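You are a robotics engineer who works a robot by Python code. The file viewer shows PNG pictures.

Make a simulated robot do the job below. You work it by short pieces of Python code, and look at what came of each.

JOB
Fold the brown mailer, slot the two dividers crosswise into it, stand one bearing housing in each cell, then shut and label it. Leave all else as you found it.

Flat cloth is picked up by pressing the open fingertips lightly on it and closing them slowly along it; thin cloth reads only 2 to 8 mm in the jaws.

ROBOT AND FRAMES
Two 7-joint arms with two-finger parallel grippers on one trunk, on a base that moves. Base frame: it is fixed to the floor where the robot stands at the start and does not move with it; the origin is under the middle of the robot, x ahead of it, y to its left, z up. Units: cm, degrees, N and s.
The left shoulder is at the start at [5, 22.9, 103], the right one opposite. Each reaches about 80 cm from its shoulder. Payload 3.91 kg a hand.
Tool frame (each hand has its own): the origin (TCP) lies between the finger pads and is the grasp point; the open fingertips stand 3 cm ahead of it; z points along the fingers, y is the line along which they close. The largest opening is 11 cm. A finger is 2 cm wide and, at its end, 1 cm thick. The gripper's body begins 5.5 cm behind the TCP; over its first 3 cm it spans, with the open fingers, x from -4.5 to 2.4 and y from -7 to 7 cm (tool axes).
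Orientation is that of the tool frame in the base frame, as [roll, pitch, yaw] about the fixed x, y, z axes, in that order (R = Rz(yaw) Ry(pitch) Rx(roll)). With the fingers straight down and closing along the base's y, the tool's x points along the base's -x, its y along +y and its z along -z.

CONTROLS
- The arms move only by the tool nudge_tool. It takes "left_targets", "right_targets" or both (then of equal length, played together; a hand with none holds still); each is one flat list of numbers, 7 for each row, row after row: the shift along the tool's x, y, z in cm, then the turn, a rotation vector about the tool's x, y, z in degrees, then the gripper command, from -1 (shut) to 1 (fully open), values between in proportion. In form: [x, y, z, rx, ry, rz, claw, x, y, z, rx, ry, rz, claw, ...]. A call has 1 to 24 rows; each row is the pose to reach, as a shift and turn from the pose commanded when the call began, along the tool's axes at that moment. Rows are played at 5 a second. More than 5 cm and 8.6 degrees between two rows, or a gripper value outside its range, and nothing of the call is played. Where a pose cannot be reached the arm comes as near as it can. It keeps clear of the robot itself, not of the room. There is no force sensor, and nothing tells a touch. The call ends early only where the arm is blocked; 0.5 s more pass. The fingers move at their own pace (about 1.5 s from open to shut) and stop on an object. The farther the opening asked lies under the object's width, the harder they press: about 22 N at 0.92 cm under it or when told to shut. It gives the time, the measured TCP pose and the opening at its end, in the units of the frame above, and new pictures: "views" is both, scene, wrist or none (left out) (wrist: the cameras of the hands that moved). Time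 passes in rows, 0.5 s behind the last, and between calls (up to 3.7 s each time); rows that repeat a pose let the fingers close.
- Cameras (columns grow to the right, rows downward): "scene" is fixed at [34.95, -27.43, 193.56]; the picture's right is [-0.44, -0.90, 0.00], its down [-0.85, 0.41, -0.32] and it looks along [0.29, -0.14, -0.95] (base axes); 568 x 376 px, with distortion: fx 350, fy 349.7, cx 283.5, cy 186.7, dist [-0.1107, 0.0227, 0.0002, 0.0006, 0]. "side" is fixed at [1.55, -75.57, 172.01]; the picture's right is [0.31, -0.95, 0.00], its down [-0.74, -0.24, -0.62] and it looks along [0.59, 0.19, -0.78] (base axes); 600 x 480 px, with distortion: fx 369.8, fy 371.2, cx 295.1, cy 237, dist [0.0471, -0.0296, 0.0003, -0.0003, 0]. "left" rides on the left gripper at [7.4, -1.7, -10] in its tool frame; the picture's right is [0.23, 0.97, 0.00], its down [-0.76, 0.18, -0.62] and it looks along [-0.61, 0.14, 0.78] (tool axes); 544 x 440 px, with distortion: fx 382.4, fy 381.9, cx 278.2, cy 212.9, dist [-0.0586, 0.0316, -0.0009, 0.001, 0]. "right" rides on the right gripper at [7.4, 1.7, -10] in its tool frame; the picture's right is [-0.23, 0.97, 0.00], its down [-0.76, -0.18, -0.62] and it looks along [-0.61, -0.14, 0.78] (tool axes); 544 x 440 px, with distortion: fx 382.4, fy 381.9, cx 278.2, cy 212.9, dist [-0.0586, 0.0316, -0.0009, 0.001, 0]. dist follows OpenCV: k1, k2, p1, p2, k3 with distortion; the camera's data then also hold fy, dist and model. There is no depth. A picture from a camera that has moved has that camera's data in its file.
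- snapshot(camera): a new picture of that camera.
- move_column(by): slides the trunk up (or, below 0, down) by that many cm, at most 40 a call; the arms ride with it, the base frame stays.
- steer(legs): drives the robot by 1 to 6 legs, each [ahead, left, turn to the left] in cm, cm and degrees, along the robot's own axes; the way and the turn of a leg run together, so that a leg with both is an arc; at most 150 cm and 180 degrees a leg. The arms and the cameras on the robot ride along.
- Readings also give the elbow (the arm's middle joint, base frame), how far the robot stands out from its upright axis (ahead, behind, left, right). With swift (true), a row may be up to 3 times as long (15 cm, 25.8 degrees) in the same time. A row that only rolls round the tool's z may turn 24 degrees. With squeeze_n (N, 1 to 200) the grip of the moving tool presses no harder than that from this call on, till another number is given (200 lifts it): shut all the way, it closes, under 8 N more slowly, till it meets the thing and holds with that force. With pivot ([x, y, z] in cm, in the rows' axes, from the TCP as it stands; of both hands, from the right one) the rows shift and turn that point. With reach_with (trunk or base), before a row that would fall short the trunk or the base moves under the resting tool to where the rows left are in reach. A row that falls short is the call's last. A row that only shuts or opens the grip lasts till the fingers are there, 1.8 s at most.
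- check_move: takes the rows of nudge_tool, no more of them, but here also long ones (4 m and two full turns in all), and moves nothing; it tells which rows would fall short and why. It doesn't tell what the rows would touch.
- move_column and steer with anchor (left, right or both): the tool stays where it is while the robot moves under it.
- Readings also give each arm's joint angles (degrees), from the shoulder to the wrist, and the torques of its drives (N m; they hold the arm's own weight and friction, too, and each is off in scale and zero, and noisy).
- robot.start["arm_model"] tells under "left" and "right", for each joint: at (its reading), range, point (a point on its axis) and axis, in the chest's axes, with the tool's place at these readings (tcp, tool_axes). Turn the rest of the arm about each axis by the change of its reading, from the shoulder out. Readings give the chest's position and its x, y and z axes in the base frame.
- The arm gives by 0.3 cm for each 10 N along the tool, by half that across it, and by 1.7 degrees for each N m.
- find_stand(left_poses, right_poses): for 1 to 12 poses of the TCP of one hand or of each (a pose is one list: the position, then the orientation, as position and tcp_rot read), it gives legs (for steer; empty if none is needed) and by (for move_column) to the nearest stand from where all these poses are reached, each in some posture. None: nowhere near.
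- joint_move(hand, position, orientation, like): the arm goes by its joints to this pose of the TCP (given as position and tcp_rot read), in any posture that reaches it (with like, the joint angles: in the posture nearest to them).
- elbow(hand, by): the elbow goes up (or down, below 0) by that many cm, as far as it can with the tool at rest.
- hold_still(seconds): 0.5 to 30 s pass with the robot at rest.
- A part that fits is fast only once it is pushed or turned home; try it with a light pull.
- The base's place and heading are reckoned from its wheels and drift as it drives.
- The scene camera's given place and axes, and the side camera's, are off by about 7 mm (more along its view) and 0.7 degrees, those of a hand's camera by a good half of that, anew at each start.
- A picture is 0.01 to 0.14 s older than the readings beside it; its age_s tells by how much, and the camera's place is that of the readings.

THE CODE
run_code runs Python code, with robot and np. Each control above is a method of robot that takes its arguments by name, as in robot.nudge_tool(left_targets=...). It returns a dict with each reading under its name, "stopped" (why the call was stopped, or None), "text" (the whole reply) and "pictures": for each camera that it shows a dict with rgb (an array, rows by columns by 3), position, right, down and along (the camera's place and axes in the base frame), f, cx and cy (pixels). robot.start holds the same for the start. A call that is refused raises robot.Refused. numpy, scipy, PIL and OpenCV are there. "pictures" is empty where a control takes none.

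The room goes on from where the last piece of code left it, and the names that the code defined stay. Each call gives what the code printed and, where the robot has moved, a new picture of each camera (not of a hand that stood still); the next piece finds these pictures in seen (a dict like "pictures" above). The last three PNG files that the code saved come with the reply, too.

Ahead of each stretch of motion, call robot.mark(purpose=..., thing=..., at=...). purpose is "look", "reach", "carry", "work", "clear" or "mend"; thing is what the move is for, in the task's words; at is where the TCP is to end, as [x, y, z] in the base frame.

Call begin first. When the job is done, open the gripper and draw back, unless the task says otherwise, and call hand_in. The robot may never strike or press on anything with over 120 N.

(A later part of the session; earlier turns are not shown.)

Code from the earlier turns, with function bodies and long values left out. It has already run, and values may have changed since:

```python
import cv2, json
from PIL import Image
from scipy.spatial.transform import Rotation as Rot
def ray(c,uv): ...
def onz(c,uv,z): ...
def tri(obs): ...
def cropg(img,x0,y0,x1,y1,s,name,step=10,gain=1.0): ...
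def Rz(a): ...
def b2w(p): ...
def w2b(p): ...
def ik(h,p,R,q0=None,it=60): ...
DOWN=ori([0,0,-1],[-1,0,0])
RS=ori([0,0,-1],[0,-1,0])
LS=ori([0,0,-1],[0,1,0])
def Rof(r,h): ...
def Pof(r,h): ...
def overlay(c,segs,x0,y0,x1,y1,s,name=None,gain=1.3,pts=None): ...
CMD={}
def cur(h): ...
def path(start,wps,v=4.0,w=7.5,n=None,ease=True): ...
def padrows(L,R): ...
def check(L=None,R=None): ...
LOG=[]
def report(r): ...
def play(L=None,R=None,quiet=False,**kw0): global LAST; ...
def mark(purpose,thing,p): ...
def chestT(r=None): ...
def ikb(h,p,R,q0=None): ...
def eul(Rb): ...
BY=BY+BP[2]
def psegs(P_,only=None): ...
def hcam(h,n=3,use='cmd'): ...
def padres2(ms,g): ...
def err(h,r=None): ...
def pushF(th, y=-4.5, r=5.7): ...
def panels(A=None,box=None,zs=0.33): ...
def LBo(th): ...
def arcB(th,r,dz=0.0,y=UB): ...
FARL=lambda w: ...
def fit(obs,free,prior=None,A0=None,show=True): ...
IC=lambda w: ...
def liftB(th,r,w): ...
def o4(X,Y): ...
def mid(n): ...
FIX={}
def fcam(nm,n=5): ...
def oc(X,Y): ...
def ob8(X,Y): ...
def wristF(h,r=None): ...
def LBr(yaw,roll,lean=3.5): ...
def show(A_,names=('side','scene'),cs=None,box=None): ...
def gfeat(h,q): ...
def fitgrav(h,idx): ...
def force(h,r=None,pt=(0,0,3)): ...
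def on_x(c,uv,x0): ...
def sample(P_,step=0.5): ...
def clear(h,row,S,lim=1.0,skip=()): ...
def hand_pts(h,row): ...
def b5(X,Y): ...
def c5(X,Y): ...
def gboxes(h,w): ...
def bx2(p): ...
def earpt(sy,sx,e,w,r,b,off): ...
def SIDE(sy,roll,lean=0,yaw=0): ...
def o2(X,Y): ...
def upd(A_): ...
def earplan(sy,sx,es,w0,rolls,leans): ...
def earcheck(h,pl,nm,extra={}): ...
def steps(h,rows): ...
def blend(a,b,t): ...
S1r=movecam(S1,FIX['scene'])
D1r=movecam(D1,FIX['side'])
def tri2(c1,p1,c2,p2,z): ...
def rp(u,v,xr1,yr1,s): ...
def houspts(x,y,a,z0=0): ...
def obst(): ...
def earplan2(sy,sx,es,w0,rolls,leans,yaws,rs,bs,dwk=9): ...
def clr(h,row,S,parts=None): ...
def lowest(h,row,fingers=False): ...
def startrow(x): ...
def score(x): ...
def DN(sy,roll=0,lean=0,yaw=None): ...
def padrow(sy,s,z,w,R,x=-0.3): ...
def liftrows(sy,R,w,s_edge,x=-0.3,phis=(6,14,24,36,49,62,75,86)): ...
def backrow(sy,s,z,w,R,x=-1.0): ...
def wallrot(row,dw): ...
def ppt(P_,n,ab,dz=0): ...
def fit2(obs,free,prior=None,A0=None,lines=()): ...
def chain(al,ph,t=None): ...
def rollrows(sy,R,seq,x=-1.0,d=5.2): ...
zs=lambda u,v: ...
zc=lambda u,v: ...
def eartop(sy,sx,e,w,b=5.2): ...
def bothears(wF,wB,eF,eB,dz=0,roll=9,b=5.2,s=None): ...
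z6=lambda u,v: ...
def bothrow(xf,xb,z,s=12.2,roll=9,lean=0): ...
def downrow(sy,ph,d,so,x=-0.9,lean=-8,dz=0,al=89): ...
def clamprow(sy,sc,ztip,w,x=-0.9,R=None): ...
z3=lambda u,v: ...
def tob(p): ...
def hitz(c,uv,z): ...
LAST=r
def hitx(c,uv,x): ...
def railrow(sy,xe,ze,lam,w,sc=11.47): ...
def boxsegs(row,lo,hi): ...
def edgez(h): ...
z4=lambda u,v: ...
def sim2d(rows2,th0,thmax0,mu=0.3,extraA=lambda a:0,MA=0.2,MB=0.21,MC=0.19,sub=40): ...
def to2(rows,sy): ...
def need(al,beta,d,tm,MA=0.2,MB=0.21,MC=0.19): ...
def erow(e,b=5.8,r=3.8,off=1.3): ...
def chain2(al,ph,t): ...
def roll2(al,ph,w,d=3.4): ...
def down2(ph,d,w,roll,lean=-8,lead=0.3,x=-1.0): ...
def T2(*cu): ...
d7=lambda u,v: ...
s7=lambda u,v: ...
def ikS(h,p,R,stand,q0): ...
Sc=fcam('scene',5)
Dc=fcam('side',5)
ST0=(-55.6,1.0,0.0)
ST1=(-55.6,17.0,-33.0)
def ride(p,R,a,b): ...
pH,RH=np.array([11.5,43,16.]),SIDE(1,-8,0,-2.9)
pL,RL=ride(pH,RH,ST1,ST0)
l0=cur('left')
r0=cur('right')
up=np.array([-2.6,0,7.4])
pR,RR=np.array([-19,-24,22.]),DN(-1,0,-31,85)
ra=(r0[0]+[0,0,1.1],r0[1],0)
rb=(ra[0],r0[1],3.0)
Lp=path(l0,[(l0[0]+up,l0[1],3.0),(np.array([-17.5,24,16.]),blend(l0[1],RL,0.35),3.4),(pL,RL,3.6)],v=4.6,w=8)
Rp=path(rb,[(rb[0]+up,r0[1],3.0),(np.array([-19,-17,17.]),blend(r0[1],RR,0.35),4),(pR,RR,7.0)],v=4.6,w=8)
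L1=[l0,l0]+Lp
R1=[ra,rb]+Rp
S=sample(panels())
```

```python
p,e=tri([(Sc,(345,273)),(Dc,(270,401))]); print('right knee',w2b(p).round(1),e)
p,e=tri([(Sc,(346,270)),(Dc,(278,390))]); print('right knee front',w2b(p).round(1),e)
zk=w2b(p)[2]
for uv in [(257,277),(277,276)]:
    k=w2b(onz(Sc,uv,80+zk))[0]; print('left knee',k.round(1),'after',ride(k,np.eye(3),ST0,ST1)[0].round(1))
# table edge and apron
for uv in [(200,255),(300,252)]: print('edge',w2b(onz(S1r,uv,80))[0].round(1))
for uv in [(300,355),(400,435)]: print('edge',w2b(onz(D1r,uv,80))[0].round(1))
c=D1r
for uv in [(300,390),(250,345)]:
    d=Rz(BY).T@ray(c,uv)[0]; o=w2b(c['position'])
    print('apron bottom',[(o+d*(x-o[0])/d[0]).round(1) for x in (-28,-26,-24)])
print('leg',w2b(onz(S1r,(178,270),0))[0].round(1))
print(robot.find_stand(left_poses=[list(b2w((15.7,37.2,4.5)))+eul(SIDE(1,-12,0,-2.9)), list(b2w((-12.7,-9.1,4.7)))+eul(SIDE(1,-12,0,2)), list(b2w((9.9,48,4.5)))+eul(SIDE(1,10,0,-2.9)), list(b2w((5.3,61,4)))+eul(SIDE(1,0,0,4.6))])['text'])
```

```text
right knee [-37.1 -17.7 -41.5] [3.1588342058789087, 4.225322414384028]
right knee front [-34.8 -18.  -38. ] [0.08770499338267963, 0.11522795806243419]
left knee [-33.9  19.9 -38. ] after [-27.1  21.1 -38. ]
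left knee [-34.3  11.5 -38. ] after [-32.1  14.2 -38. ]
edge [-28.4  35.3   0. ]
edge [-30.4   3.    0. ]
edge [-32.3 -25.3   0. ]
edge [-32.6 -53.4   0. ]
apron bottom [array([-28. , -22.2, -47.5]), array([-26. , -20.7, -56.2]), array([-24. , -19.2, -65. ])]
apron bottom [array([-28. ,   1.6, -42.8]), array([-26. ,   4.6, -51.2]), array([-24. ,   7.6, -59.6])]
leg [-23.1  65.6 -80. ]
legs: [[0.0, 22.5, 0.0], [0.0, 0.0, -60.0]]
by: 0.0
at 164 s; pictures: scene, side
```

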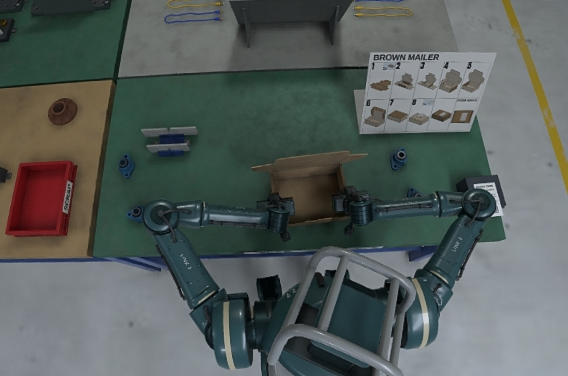

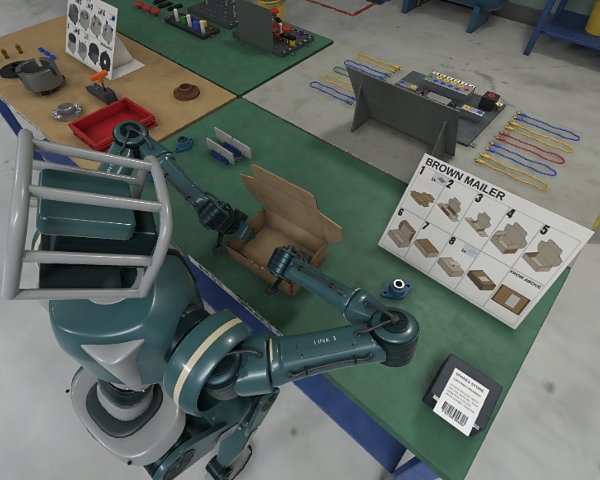

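```python
keys={'hover':((11.5,43,16),SIDE(1,-8,0,-2.9)),'longG':((15.7,37.2,4.5),SIDE(1,-12,0,-2.9)),'longUp':((15.7,37.2,10),SIDE(1,-12,0,-2.9)),'mid':((-16.5,20,13.5),SIDE(1,-12,0,2)),'longP':((-12.7,-9.1,4.7),SIDE(1,-12,0,2)),
'shortG':((9.9,48,4.5),SIDE(1,10,0,-2.9)),'shortP':((-15.9,-1.7,4.7),DN(1,0,-10)),'H3':((5.3,61.05,3.5),SIDE(1,0,0,4.6)),'FL':((-17.5,3.8,3.8),DN(1,0,0)),'H4':((-12.75,55.45,3.5),DN(1,0,-20,0)),'H4b':((-12.75,55.45,3.5),DN(1,0,0,0)),'BL':((-9.2,4,3.8),DN(1,0,-20)),'H3b':((5.3,61.05,3.5),SIDE(1,20,0,4.6)),'H3c':((5.3,61.05,3.5),SIDE(1,-20,0,4.6))}
for st in [(-55.6,17,-33),(-56.6,18,-36),(-56.6,20,-40),(-56.6,22,-45)]:
    print(st,'knee',ride((-33.9,19.9,-38),np.eye(3),ST0,st)[0].round(1))
    for k,(p,R) in keys.items():
        q0=[100,60,-100,100,70,-90,0]
        q,e,a,el,mg=ikS('left',p,R,st,q0); print('  ',k,q.round(0),round(e,1),round(a,1),'mg',round(mg),el.round(0))
```

```text
(-55.6, 17, -33) knee [-27.1  21.  -38. ]
   hover [ 107.   75.  -94.   72.   83. -106.  -65.] 0.0 0.0 mg 9 [-15.  53.  28.]
   longG [ 87.  63. -90.  61.  79. -93. -61.] 0.0 0.0 mg 22 [-11.  47.  25.]
   longUp [ 96.  63. -94.  61.  81. -98. -62.] 0.0 0.0 mg 17 [-11.  47.  27.]
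   mid [ 115.   58. -103.  130.  108. -100.   16.] 0.0 0.0 mg 14 [-11.  46.  33.]
   longP [  93.    4. -100.   65.   98.  -95.    5.] 0.0 0.0 mg 20 [-13.  17.  27.]
   shortG [ 71.  87. -74.  70. 100. -85. -78.] 0.0 0.0 mg 30 [-19.  58.  25.]
   shortP [  96.   23. -100.  105.   84.  -86.  117.] 0.0 0.0 mg 29 [-9. 26. 28.]
   H3 [ 64. 100. -76.  70.  98. -80. -82.] 0.0 0.0 mg 35 [-24.  61.  27.]
   FL [ 92.  34. -97. 114.  89. -84. 115.] 0.0 0.0 mg 30 [-8. 32. 26.]
   H4 [ 59. 141. -93. 129.  86. -39.  26.] 0.0 0.0 mg 6 [-44.  62.  37.]
   H4b [ 62. 131. -86. 119.  98. -66.  20.] 0.0 0.0 mg 16 [-39.  63.  35.]
   BL [  92.   35. -100.  111.   70.  -89.  113.] 0.0 0.0 mg 26 [-8. 32. 26.]
   H3b [ 75.  98. -88.  57. 119. -82. -98.] 0.0 0.0 mg 33 [-24.  61.  26.]
   H3c [ 59.  97. -71.  79.  77. -86. -68.] 0.0 0.0 mg 29 [-23.  60.  27.]
(-56.6, 18, -36) knee [-27.9  20.5 -38. ]
   hover [ 106.   78.  -92.   72.   81. -107.  -65.] 0.0 0.0 mg 8 [-15.  53.  28.]
   longG [ 86.  65. -89.  61.  79. -93. -62.] 0.0 0.0 mg 22 [-11.  47.  25.]
   longUp [ 96.  65. -94.  61.  81. -99. -63.] 0.0 0.0 mg 16 [-11.  47.  27.]
   mid [ 114.   61. -103.  130.  108. -101.   16.] 0.0 0.0 mg 14 [-11.  46.  32.]
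   longP [  93.    7. -100.   65.   98.  -95.    5.] 0.0 0.0 mg 20 [-13.  17.  27.]
   shortG [ 70.  90. -74.  70. 101. -84. -78.] 0.0 0.0 mg 31 [-19.  58.  25.]
   shortP [  95.   26. -100.  104.   84.  -86.  117.] 0.0 0.0 mg 29 [-9. 26. 28.]
   H3 [ 64. 102. -78.  70. 100. -79. -82.] 0.0 0.0 mg 36 [-24.  61.  28.]
   FL [ 91.  37. -97. 113.  89. -84. 114.] 0.0 0.0 mg 31 [-8. 32. 26.]
   H4 [ 55. 143. -93. 129.  87. -35.  27.] 0.0 0.0 mg 4 [-43.  61.  39.]
   H4b [ 62. 133. -87. 119.  98. -65.  21.] 0.0 0.0 mg 14 [-39.  63.  35.]
   BL [ 92.  38. -99. 110.  70. -89. 112.] 0.0 0.0 mg 26 [-8. 33. 26.]
   H3b [ 79. 101. -93.  57. 119. -82. -98.] 0.0 0.0 mg 33 [-24.  61.  26.]
   H3c [ 56. 100. -71.  79.  80. -84. -68.] 0.0 0.0 mg 31 [-23.  60.  28.]
(-56.6, 20, -40) knee [-27.8  20.5 -38. ]
   hover [ 102.   83.  -86.   76.   80. -109.  -63.] 0.0 0.0 mg 6 [-14.  54.  27.]
   longG [ 85.  71. -88.  65.  79. -94. -59.] 0.0 0.0 mg 21 [-10.  48.  25.]
   longUp [  96.   71.  -93.   65.   80. -100.  -60.] 0.0 0.0 mg 15 [-10.  48.  27.]
   mid [ 114.   63. -102.  131.  108. -101.   19.] 0.0 0.0 mg 13 [-10.  45.  32.]
   longP [ 93.   9. -99.  64.  98. -95.   6.] 0.0 0.0 mg 20 [-12.  17.  27.]
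   shortG [ 68.  96. -76.  74. 104. -81. -76.] 0.0 0.0 mg 34 [-19.  59.  26.]
   shortP [  95.   28. -100.  104.   84.  -87.  119.] 0.0 0.0 mg 28 [-8. 26. 28.]
   H3 [ 65. 108. -82.  74. 102. -77. -80.] 0.0 0.0 mg 38 [-24.  62.  29.]
   FL [ 91.  39. -96. 113.  88. -85. 116.] 0.0 0.0 mg 30 [-7. 32. 26.]
   H4 [ 42. 147. -95. 132.  88. -22.  30.] 0.0 0.0 mg 0 [-39.  59.  44.]
   H4b [ 61. 138. -90. 122.  99. -63.  22.] 0.0 0.0 mg 9 [-38.  64.  36.]
   BL [ 92.  40. -99. 110.  70. -90. 114.] 0.0 0.0 mg 25 [-7. 32. 26.]
   H3b [ 86. 108. -97.  62. 116. -82. -95.] 0.0 0.0 mg 33 [-24.  62.  26.]
   H3c [ 51. 106. -72.  83.  84. -80. -65.] 0.0 0.0 mg 35 [-22.  61.  30.]
(-56.6, 22, -45) knee [-27.9  20.  -38. ]
   hover [  89.   89.  -72.   80.   79. -111.  -61.] 0.0 0.0 mg 4 [-13.  55.  26.]
   longG [ 82.  77. -85.  69.  79. -94. -56.] 0.0 0.0 mg 21 [-10.  50.  25.]
   longUp [  94.   77.  -89.   69.   79. -101.  -57.] 0.0 0.0 mg 14 [-10.  50.  26.]
   mid [ 113.   67. -101.  132.  108. -103.   22.] 0.0 0.0 mg 12 [-8. 45. 31.]
   longP [ 93.  14. -99.  65.  98. -95.   8.] 0.0 0.0 mg 20 [-11.  17.  27.]
   shortG [ 68. 103. -79.  78. 107. -78. -75.] 0.0 0.0 mg 37 [-18.  60.  28.]
   shortP [ 95.  31. -99. 104.  83. -87. 120.] 0.0 0.0 mg 28 [-7. 25. 27.]
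   H3 [ 68. 115. -87.  78. 103. -75. -79.] 0.0 0.0 mg 32 [-24.  63.  30.]
   FL [ 90.  43. -96. 114.  88. -85. 119.] 0.0 0.0 mg 30 [-6. 31. 25.]
   H4 [ 15. 147. -97. 134.  90.   5.  38.] 0.4 0.7 mg 0 [-28.  52.  50.]
   H4b [ 58. 144. -93. 124. 101. -58.  21.] 0.0 0.0 mg 3 [-37.  63.  38.]
   BL [ 92.  44. -99. 111.  70. -91. 116.] 0.0 0.0 mg 24 [-6. 32. 26.]
   H3b [ 90. 116. -98.  66. 113. -83. -92.] 0.0 0.0 mg 31 [-25.  63.  25.]
   H3c [ 49. 113. -77.  86.  89. -75. -63.] 0.0 0.0 mg 34 [-21.  61.  33.]
at 164 s; pictures: none, as the robot has not moved
```

```python
def ikZ(h,p,R,stand,zc,q0):
    x,y,th=stand; c=np.array([x,y,zc]); A=Rz(th)
    q,e,a,el,mg=ik(h,A.T@(np.array(p)-c),A.T@R,q0); return q,e,a,A@el+c,mg
ST1=(-55.6,15.0,-30.0)
keys={'hover':((11.5,42,15),SIDE(1,-10,0,-2.9)),'longG':((15.7,36.6,4.5),SIDE(1,-18,0,-2.9)),'longUp':((15.7,36.6,10),SIDE(1,-18,0,-2.9)),'mid':((-16.5,20,13.5),SIDE(1,-18,0,2)),'longH':((-16.5,-9.7,13),SIDE(1,-18,0,2)),'longP':((-13.2,-9.7,4.7),SIDE(1,-18,0,2)),
'shortG':((9.9,48,4.5),SIDE(1,10,0,-2.9)),'shortP':((-15.9,-1.7,4.7),DN(1,0,-10)),'H3':((5.3,61.05,3.5),SIDE(1,0,0,4.6)),'FL':((-17.5,3.8,3.8),DN(1,0,0)),'H4':((-12.75,55.45,3.5),DN(1,0,-20,0)),'H4b':((-12.75,55.45,3.5),DN(1,0,0,0)),'BL':((-9.2,4,3.8),DN(1,0,-20))}
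for zc in (25.5,33.5):
    print(zc)
    for k,(p,R) in keys.items():
        q,e,a,el,mg=ikZ('left',p,R,ST1,zc,[100,60,-100,100,70,-90,0]); print('  ',k,q.round(0),round(e,1),round(a,1),'mg',round(mg),el.round(0))
# how the robot's own elbow compares with my solver
for t,d,r in LOG[-60::6]:
    for h in ('left',):
        c,A=chestT(r); q,e,a,el,mg=ik(h,A.T@(Pof(r,h)-c),A.T@Rof(r,h),r[h+'_joint angles'])
        print(t,h,'robot',w2b(r[h+'_elbow']).round(0),'mine',w2b(A@el+c).round(0),np.round(r[h+'_joint angles']),w2b(c).round(1))
```

```text
25.5
   hover [ 106.   71.  -96.   70.   83. -104.  -66.] 0.0 0.0 mg 11 [-15.  51.  29.]
   longG [ 88.  57. -93.  58.  76. -94. -62.] 0.0 0.0 mg 21 [-11.  44.  25.]
   longUp [ 97.  57. -97.  58.  78. -99. -63.] 0.0 0.0 mg 16 [-11.  45.  28.]
   mid [ 117.   53. -108.  128.  110. -101.   14.] 0.0 0.0 mg 14 [-12.  44.  34.]
   longH [ 105.   -3. -102.   65.  111. -103.    7.] 0.0 0.0 mg 12 [-16.  14.  33.]
   longP [  93.   -2. -102.   59.  100.  -99.    3.] 0.0 0.0 mg 16 [-15.  14.  27.]
   shortG [ 74.  83. -75.  66.  99. -86. -81.] 0.0 0.0 mg 29 [-20.  56.  24.]
   shortP [  96.   22. -100.  106.   84.  -85.  116.] 0.0 0.0 mg 30 [-9. 26. 28.]
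   H3 [ 66.  94. -75.  65.  95. -83. -85.] 0.0 0.0 mg 32 [-24.  59.  26.]
   FL [ 92.  34. -97. 115.  89. -84. 113.] 0.0 0.0 mg 29 [-9. 32. 26.]
   H4 [ 63. 138. -92. 126.  86. -43.  22.] 0.0 0.0 mg 9 [-45.  61.  35.]
   H4b [ 61. 127. -84. 116.  98. -67.  18.] 0.0 0.0 mg 20 [-40.  62.  34.]
   BL [  92.   34. -100.  112.   70.  -88.  111.] 0.0 0.0 mg 27 [-9. 33. 26.]
33.5
   hover [ 89.  73. -88.  73.  81. -95. -64.] 0.0 0.0 mg 20 [-16.  52.  33.]
   longG [ 75.  54. -86.  53.  72. -87. -62.] 0.0 0.0 mg 28 [-11.  43.  29.]
   longUp [ 84.  56. -91.  57.  74. -92. -61.] 0.0 0.0 mg 23 [-11.  44.  31.]
   mid [ 102.   54. -108.  129.   96.  -97.   16.] 0.0 0.0 mg 15 [-11.  43.  37.]
   longH [  95.   -2. -102.   66.  102.  -98.    9.] 0.0 0.0 mg 17 [-15.  14.  36.]
   longP [  82.   -4. -100.   55.   90.  -96.    1.] 0.0 0.0 mg 19 [-15.  14.  29.]
   shortG [ 58.  80. -71.  62. 101. -75. -84.] 0.0 0.0 mg 40 [-19.  55.  30.]
   shortP [ 80.  22. -97. 103.  70. -86. 115.] 0.0 0.0 mg 29 [-10.  26.  28.]
   H3 [ 53.  90. -77.  61. 102. -69. -87.] 0.0 0.0 mg 46 [-23.  58.  33.]
   FL [ 76.  33. -95. 111.  75. -83. 112.] 0.0 0.0 mg 32 [-9. 32. 27.]
   H4 [ 39. 125. -95. 122.  65. -18.  48.] 0.0 0.0 mg 22 [-36.  60.  46.]
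   H4b [ 50. 119. -91. 112.  95. -49.  21.] 0.0 0.0 mg 28 [-35.  62.  42.]
   BL [ 75.  34. -95. 108.  55. -88. 110.] 0.0 0.0 mg 27 [-10.  33.  27.]
27.7 left robot [-20.  28.  22.] mine [-20.  28.  23.] [ 88.  11. -88.  59.  88. -90. -42.] [-55.7   0.9  23. ]
41.9 left robot [-20.  30.  24.] mine [-20.  30.  26.] [ 90.  14. -84.  50.  89. -97. -37.] [-55.5   0.9  24. ]
55.5 left robot [-23.  37.  25.] mine [-23.  37.  22.] [ 91.  29. -88.  66. 102. -71. -24.] [-55.5   0.9  24.8]
67.8 left robot [-31.  48.  28.] mine [-31.  48.  28.] [ 96.  54. -86. 142.  99. -83.   2.] [-55.6   0.9  25.4]
80.4 left robot [-36.  51.  22.] mine [-36.  51.  20.] [ 78.  64. -86. 131. 111. -70. -23.] [-55.7   1.1  25.3]
98.5 left robot [-21.  34.  26.] mine [-21.  34.  26.] [ 91.  22. -97. 103.  90. -84.  -9.] [-55.6   0.9  25.2]
116.8 left robot [-26.  42.  31.] mine [-26.  42.  29.] [102.  39. -93. 111. 102. -82. -17.] [-55.4   1.   25.5]
128.7 left robot [-25.  42.  29.] mine [-25.  42.  28.] [100.  39. -94. 112. 100. -80. -16.] [-55.6   0.8  25.2]
137.4 left robot [-26.  42.  29.] mine [-25.  42.  28.] [100.  39. -94. 112. 100. -80. -16.] [-55.4   1.   25.2]
154.8 left robot [-37.  52.  27.] mine [-37.  52.  24.] [  98.   67. -105.  123.   85.  -73.   58.] [-55.7   0.9  25.9]
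at 164 s; pictures: none, as the robot has not moved
```

```python
l0=cur('left'); r0=cur('right')
ra=(r0[0]+[0,0,1.1],r0[1],0); rb=(ra[0],r0[1],3.0)
mark('clear','brown mailer',ra[0]+[0,0,8])
play(None,[ra,rb])
def resync(r,prev):
    """after a base or trunk move: the commanded poses ride with the chest"""
    global LAST
    c0,A0=chestT(prev); c1,A1=chestT(r); LAST=r
    for h in CMD:
        p=c1+A1@A0.T@(CMD[h][0]-c0); R=A1@A0.T@CMD[h][1]
        print(h,'ridden - measured',(p-Pof(r,h)).round(2),np.degrees(Rot.from_matrix(R@Rof(r,h).T).as_rotvec()).round(2))
    return c0,A0,c1,A1
prev=LAST
if LAST['right_width']>2.5:
    r=robot.move_column(by=8); print(r['stopped']); resync(r,prev)
    for h in CMD: CMD[h][0]=CMD[h][0]+[0,0,8]
    report(r)
```

```text
left at [-14.12   9.87   5.06] err [0.07 0.03 0.03] rot err [-0.1  0.2 -0.1] w 2.18 q [100.5, 30.7, -110.4, 127.3, 56.8, -78.7, 105.1] tq [10.84, -0.18, 5.21, -0.4, -0.56, -0.1, 0.02] elbow [-23.  38.  30.]
right at [-14.03 -13.24   4.63] err [-0.05 -0.    0.  ] rot err [ 0.3 -0.1  0.1] w 3.02 q [94.6, 45.9, -106.3, 132.5, 51.7, -77.2, 92.1] tq [11.04, 0.03, 4.92, -0.07, -0.38, 0.11, -0.05] elbow [-27. -43.  27.]
clock 164.2 chest [-55.5   0.9  25.8] stopped: None
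None
left ridden - measured [-0.08  0.02 -0.04] [ 0.02 -0.21  0.23]
right ridden - measured [ 0.06 -0.13 -0.08] [-0.24  0.09 -0.08]
left at [-13.99   9.74  12.85] err [ 0.2  -0.1  -0.18] rot err [-0.1  0.2 -0.2] w 2.18 q [101.9, 30.4, -111.3, 127.3, 57.6, -77.9, 105.5] tq [11.53, 0.4, 5.52, -0.17, -0.37, -0.19, -0.05] elbow [-23.  38.  38.]
right at [-13.95 -13.24  12.49] err [ 0.02 -0.01 -0.14] rot err [0.3 0.  0.1] w 3.02 q [95.4, 45.9, -106.5, 132.5, 52.4, -77.0, 92.0] tq [10.79, 0.68, 4.78, 0.31, -0.34, -0.09, -0.04] elbow [-27. -43.  35.]
clock 165.7 chest [-55.4   0.8  33.6] stopped: None
at 166 s; pictures: scene, right, left, side
```

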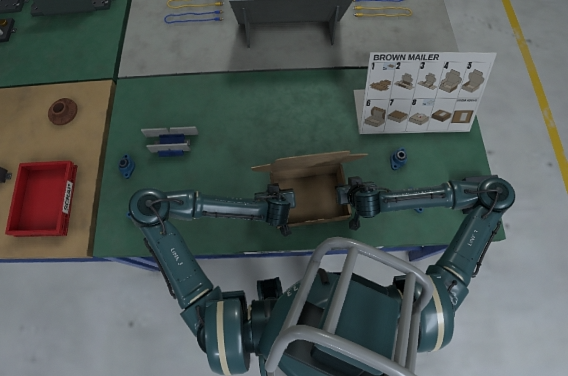

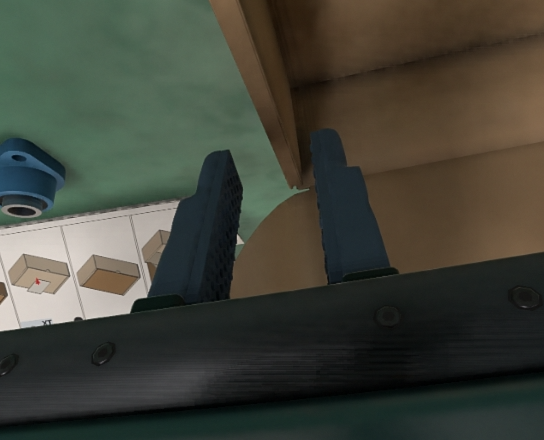

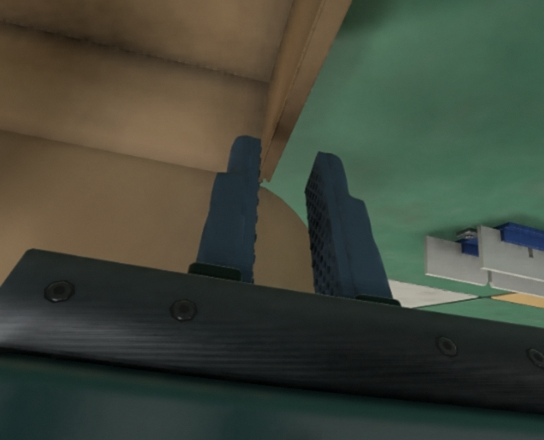

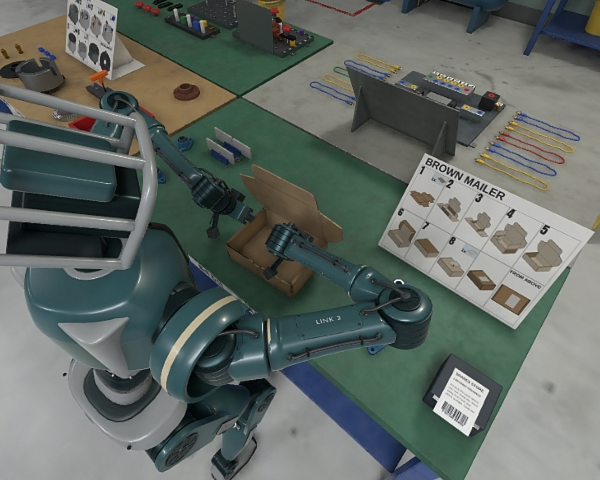

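```python
for h in CMD: CMD[h][0]=CMD[h][0]+Rz(BY)@np.array([0.08,-0.05,-0.16])
Lc0=hcam('left',3,'m'); Rc0=hcam('right',3,'m')
ST0=(-55.5,0.85,0.2); ST1=(-55.6,15.0,-30.0)
pH,RH=np.array([12,42.5,15.]),SIDE(1,-10,0,-2.9)
pL,RL=ride(pH,RH,ST1,ST0); print(pL.round(1))
l0=cur('left'); r0=cur('right')
pR,RR=np.array([-19,-24,22.]),DN(-1,0,-31,82)
print('right after',ride(pR,RR,ST0,ST1)[0].round(1))
Lp=path(l0,[(np.array([-15.5,24,14.5]),blend(l0[1],RL,0.3),2.8),(pL,RL,3.6)],v=4.6,w=8)
Rp=path(r0,[(np.array([-17.5,-17,16.5]),blend(r0[1],RR,0.35),4),(pR,RR,7.0)],v=4.6,w=8)
n=max(len(Lp),len(Rp))
Lp=path(l0,[(np.array([-15.5,24,14.5]),blend(l0[1],RL,0.3),2.8),(pL,RL,3.6)],v=4.6,w=8,n=n)
Rp=path(r0,[(np.array([-17.5,-17,16.5]),blend(r0[1],RR,0.35),4),(pR,RR,7.0)],v=4.6,w=8,n=n)
S=sample(panels()); bad=[(clear('left',a,S,1.0),clear('right',b,S,1.0)) for a,b in zip(Lp,Rp)]; print(bad)
check(Lp,Rp)
if not any(a or b for a,b in bad):
    mark('reach','long divider',pL)
    play(Lp,Rp)
```

```text
[-10.9  58.6  15. ]
right after [-36.6 -24.8  22. ]
[('', ''), ('', ''), ('', ''), ('', ''), ('', ''), ('', ''), ('', ''), ('', ''), ('', ''), ('', ''), ('', ''), ('', '')]
12 rows: every row is in reach
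left at [-10.98  58.57  14.78] err [-0.07 -0.05 -0.22] rot err [ 0.  -0.2  0. ] w 3.57 q [112.4, 70.4, -122.3, 71.3, 91.6, -86.2, -63.8] tq [9.23, -5.18, 5.87, -1.56, -0.06, -0.05, -0.03] elbow [-39.  53.  37.]
right at [-19.37 -24.12  22.27] err [-0.37 -0.12  0.27] rot err [0.1 0.1 0.3] w 7.03 q [107.5, 81.6, -99.6, 123.5, 117.0, -71.5, -42.6] tq [7.0, -1.99, 4.87, -0.97, 0.38, 0.4, -0.01] elbow [-44. -53.  35.]
clock 169.6 chest [-55.6   0.9  33.8] stopped: None
at 170 s; pictures: scene, right, left, side
```

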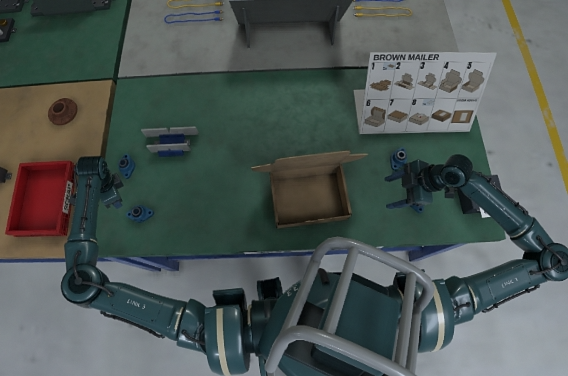

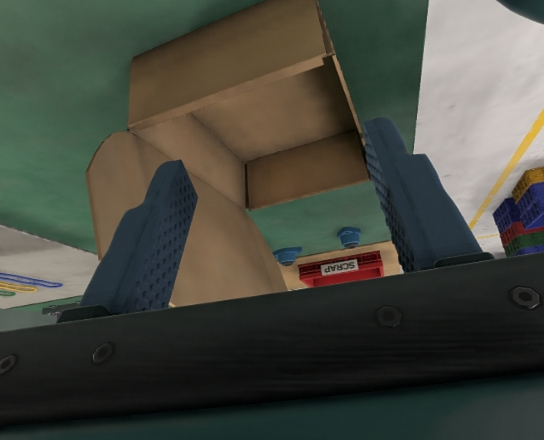

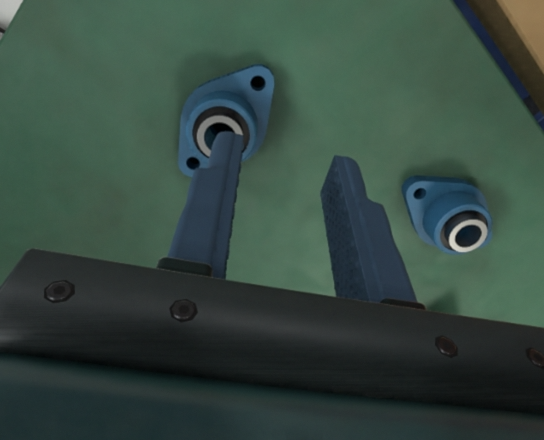

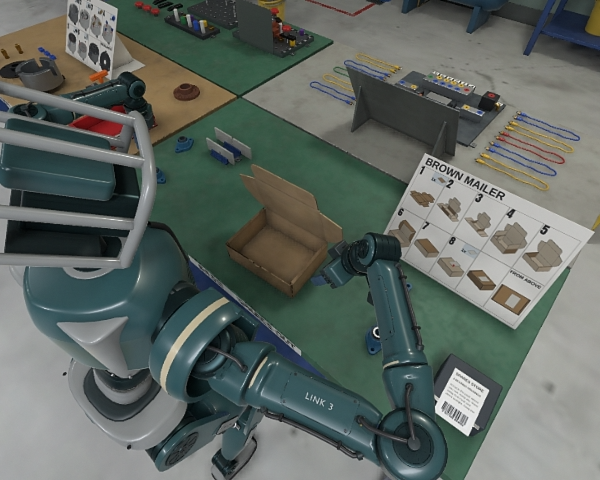

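```python
Lc1=hcam('left',4,'m'); Rc1=hcam('right',4,'m'); Sc=fcam('scene',5); Dc=fcam('side',5); Sc1,Dc1=Sc,Dc
def standnow():
    x,y,hd=LAST['robot x, y, heading']; p=w2b([x,y,80]); return (p[0],p[1],hd-BY)
def arc(st):
    s=standnow(); th=st[2]-s[2]; D=Rz(s[2]).T@np.array([st[0]-s[0],st[1]-s[1],0])
    k=1 if abs(th)<1e-3 else np.radians(th/2)/np.sin(np.radians(th/2)); v=Rz(-th/2)@D*k
    return [float(v[0]),float(v[1]),float(th)]
SQ=standnow(); print(SQ); leg=arc((-55.7,14.8,-30)); print(leg)
mark('reach','long divider',pH)
prev=LAST; r=robot.steer(legs=[leg]); print(r['stopped'],r['text'][:300])
c0,A0,c1,A1=resync(r,prev)
for h in CMD:
    CMD[h][0]=c1+A1@A0.T@(CMD[h][0]-c0); CMD[h][1]=Rot.from_matrix(A1@A0.T@CMD[h][1]).as_matrix()
report(r); print(standnow())
```

```text
(np.float64(-55.58940781786397), np.float64(0.7277515894525185), np.float64(0.2712671517356604))
[-3.7604537993722174, 13.732118983763096, -30.27126715173566]
None clock: 171.7
left_position: [99.46, -16.99, 94.87]
left_tcp_rot: [179.9, -10.1, 67.1]
left_width: 3.57
left_joint angles: [112.4, 70.3, -122.3, 71.3, 91.6, -86.2, -63.8]
left_joint torques: [10.34, -3.94, 5.68, -1.25, -0.17, -0.03, -0.03]
left_elbow: [77.09, 0.84, 117.65]
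right_position: [30.65, -63
left ridden - measured [ 0.2  -0.03  0.12] [-0.05  0.14 -0.11]
right ridden - measured [ 0.25 -0.28 -0.09] [-0.18  0.13 -0.28]
left at [11.75 42.23 14.87] err [-0.19 -0.04 -0.12] rot err [ 0.1 -0.1  0.1] w 3.57 q [112.4, 70.3, -122.3, 71.3, 91.6, -86.2, -63.8] tq [10.34, -3.94, 5.68, -1.25, -0.17, -0.03, -0.03] elbow [-15.  51.  38.]
right at [-36.77 -25.01  22.09] err [-0.34  0.18  0.09] rot err [ 0.2 -0.1  0.3] w 7.03 q [107.5, 81.6, -99.6, 123.5, 117.0, -71.5, -42.6] tq [6.98, -2.86, 5.05, -1.14, 0.43, 0.35, -0.03] elbow [-72. -37.  35.]
clock 171.7 chest [-55.6  14.7  33.8] stopped: None
(np.float64(-55.51858589005686), np.float64(14.505653616050822), np.float64(-29.628732848264338))
at 172 s; pictures: scene, right, left, side
```

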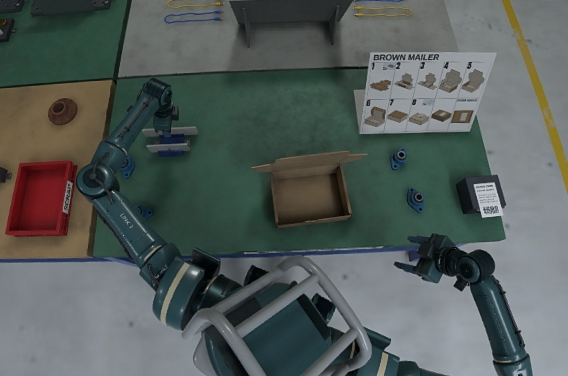

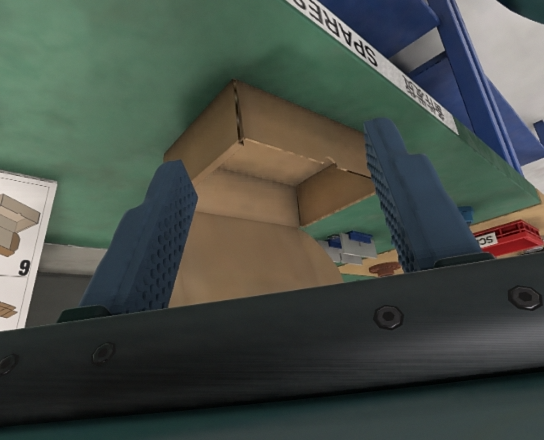

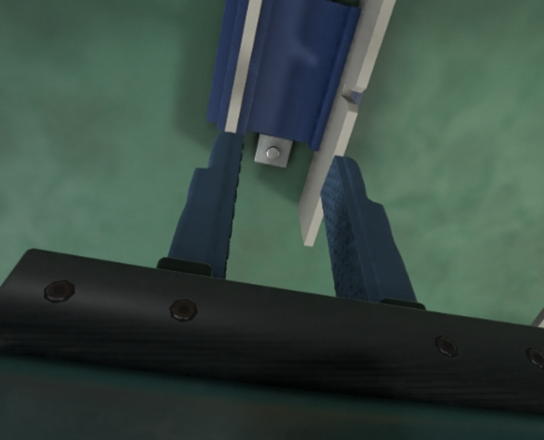

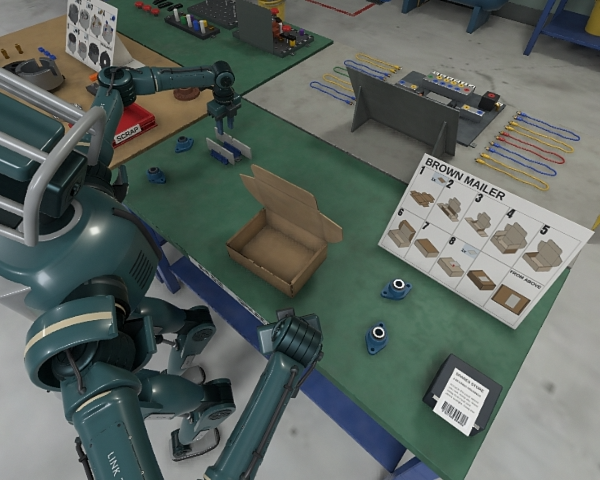

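```python
Lc2=hcam('left',5,'m'); Rc2=hcam('right',4,'m'); Sc=fcam('scene',5); Dc=fcam('side',5)
cropg(Lc2['rgb'],190,0,420,260,4,'a.png',10,1.4)
sg=psegs(panels())
a=overlay(Rc1,sg,60,0,400,300,2,None,1.5); b=overlay(Rc2,sg,100,0,440,300,2,None,1.5)
Image.fromarray(np.hstack([a,b])).save('b.png')
cropg(Lc0['rgb'],410,200,544,300,8,'c.png',10,1.4)
```

```text
at 172 s; pictures: a.png, b.png, c.png
```

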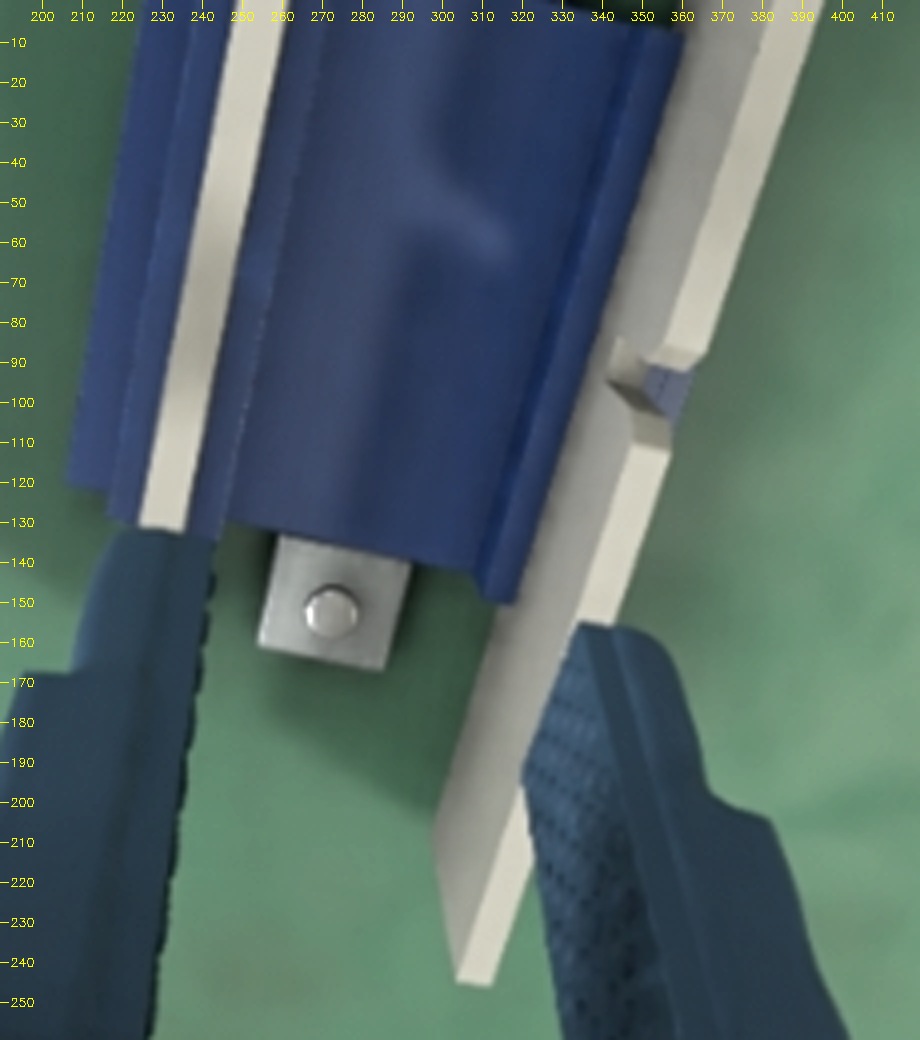

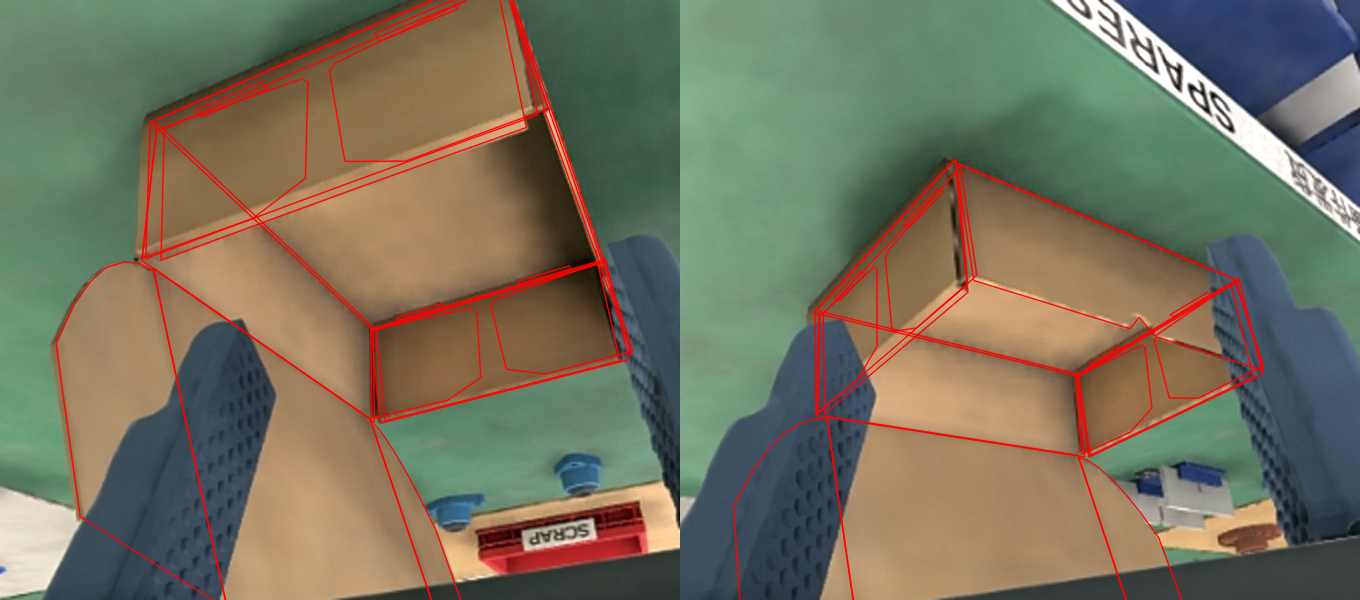

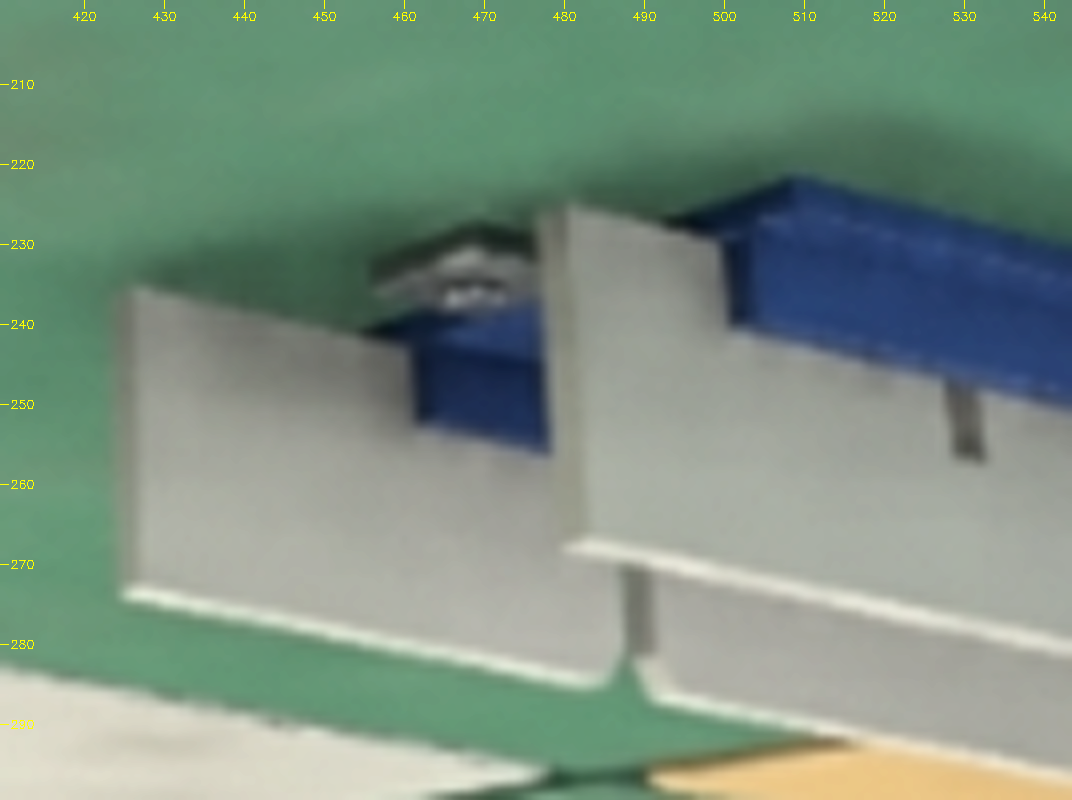

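```python
def TT(*cu):
    p,e=tri(list(cu)); return w2b(p).round(2),np.round(e,1)
print('long top R front',TT((Lc2,(303.3,245)),(Lc0,(427,273.3))))
print('long bot R front',TT((Lc2,(297.5,208)),(Lc0,(426.5,235))))
print('V right top front',TT((Lc2,(347,111)),(Lc0,(485,284.5))))
print('V left top front',TT((Lc2,(355.5,86)),(Lc0,(493,286))))
print('slot bottom front',TT((Lc2,(342.5,89))  ,(Lc0,(489,262))))
def Z(c,uv,z): return w2b(onz(c,uv,80+z))[0].round(2)
for z in (5.7,6.0):
    print(z,[Z(Lc2,uv,z) for uv in [(303.3,245),(312.3,245.5),(347,111),(357,112.5),(355.5,86),(366,87.5),(383.5,0),(395.5,0)]])
    print(' short',[Z(Lc2,uv,z) for uv in [(224,131),(235.3,132),(247.5,0),(260.5,0)]])
print('short top R',Z(Lc0,(482.5,266.7),5.9),'bot',Z(Lc0,(480.5,224.8),0.4))
print('bolt',TT((Lc2,(272.3,152.5)),(Lc0,(468.5,237))))
cropg(Sc1['rgb'],130,115,210,170,12,'a.png',5,1.5); cropg(Dc1['rgb'],195,115,265,175,14,'b.png',5,1.4)
```

```text
long top R front (array([15.07, 34.91,  5.44]), array([2.8, 1.5]))
long bot R front (array([15.12, 35.  ,  0.39]), array([2.5, 1.6]))
V right top front (array([15.62, 43.95,  5.39]), array([4.2, 1.9]))
V left top front (array([15.75, 45.32,  5.37]), array([4.7, 2.1]))
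slot bottom front (array([15.7 , 44.7 ,  2.28]), array([1.2, 0.6]))
5.7 [array([14.87, 35.25,  5.7 ]), array([15.47, 35.3 ,  5.7 ]), array([15.37, 44.18,  5.7 ]), array([15.93, 44.2 ,  5.7 ]), array([15.46, 45.55,  5.7 ]), array([16.04, 45.57,  5.7 ]), array([15.7 , 49.72,  5.7 ]), array([16.28, 49.84,  5.7 ])]
 short [array([ 8.93, 41.93,  5.7 ]), array([ 9.55, 41.98,  5.7 ]), array([ 9.25, 48.5 ,  5.7 ]), array([ 9.86, 48.61,  5.7 ])]
6.0 [array([14.8 , 35.44,  6.  ]), array([15.38, 35.49,  6.  ]), array([15.29, 44.24,  6.  ]), array([15.84, 44.26,  6.  ]), array([15.38, 45.59,  6.  ]), array([15.95, 45.61,  6.  ]), array([15.61, 49.7 ,  6.  ]), array([16.18, 49.82,  6.  ])]
 short [array([ 8.94, 42.02,  6.  ]), array([ 9.55, 42.07,  6.  ]), array([ 9.25, 48.5 ,  6.  ]), array([ 9.85, 48.61,  6.  ])]
short top R [ 7.79 36.62  5.9 ] bot [ 9.16 37.96  0.4 ]
bolt (array([12.41, 39.19,  0.65]), array([3.4, 2.1]))
at 172 s; pictures: a.png, b.png
```

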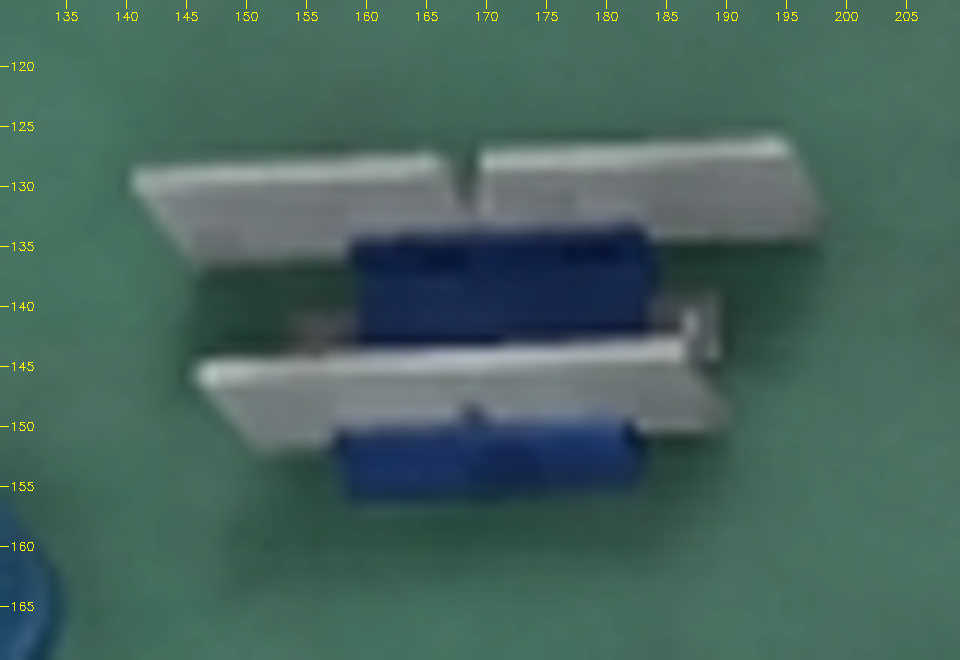

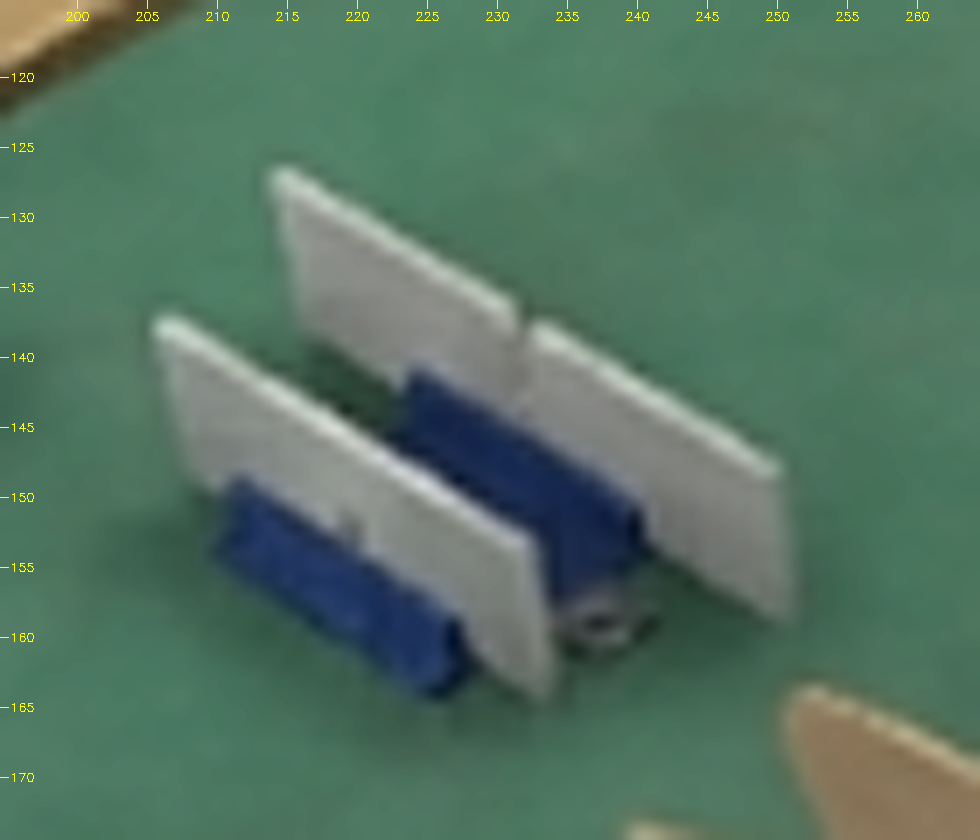

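```python
RG=SIDE(1,-18,0,-3.1)
e=err('left'); print(e)
pg=np.array([15.33,37.1,4.7])+[0.1,0,0.08]
Lp=path('left',[(pg+[0,0.3,4.8],RG,2.8),(pg,RG,2.6)],v=3.5,w=6)
print(steps('left',Lp)); check(Lp)
mark('reach','long divider',pg); play(Lp)
Lc3=hcam('left',4,'m')
def divsegs(c,yaw,L,z0,z1,t=0.6):
    u=Rz(yaw)@np.array([0,1.,0]); n=Rz(yaw)@np.array([1.,0,0]); c=np.array([c[0],c[1],0]); sg=[]
    for s in (1,-1):
        P_=[c+s*t/2*n+a*L/2*u+[0,0,z] for a,z in ((-1,z0),(1,z0),(1,z1),(-1,z1))]
        sg+=[(b2w(P_[i]),b2w(P_[(i+1)%4])) for i in range(4)]
    return sg
overlay(Lc3,divsegs((15.76,44.84),-3.2,19.4,0.45,5.5)+divsegs((9.41,45.17),-3,14.6,0.45,5.5),120,0,440,320,3,'a.png',1.4);
```

```text
[-0.19251535 -0.04197025 -0.11805555]
[(1.7, 1.3), (3.3, 2.9), (3.2, 3.6), (3.3, 0.2), (1.7, 0.0)]
5 rows: every row is in reach
left at [15.07 37.13  4.62] err [-0.36  0.03 -0.16] rot err [-0.1 -0.3  0.2] w 2.55 q [92.4, 52.9, -121.2, 55.4, 92.1, -75.5, -59.4] tq [13.15, -0.61, 4.68, -2.39, -0.22, -0.29, -0.08] elbow [-11.  43.  34.]
right at [-36.78 -24.99  22.09] err [-0.35  0.19  0.09] rot err [ 0.2 -0.1  0.3] w 7.03 q [107.5, 81.6, -99.6, 123.5, 117.0, -71.5, -42.6] tq [6.63, -2.18, 4.94, -0.73, 0.42, 0.41, -0.04] elbow [-72. -37.  35.]
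clock 173.3 chest [-55.6  14.7  33.8] stopped: None
at 173 s; pictures: scene, left, side, a.png
```

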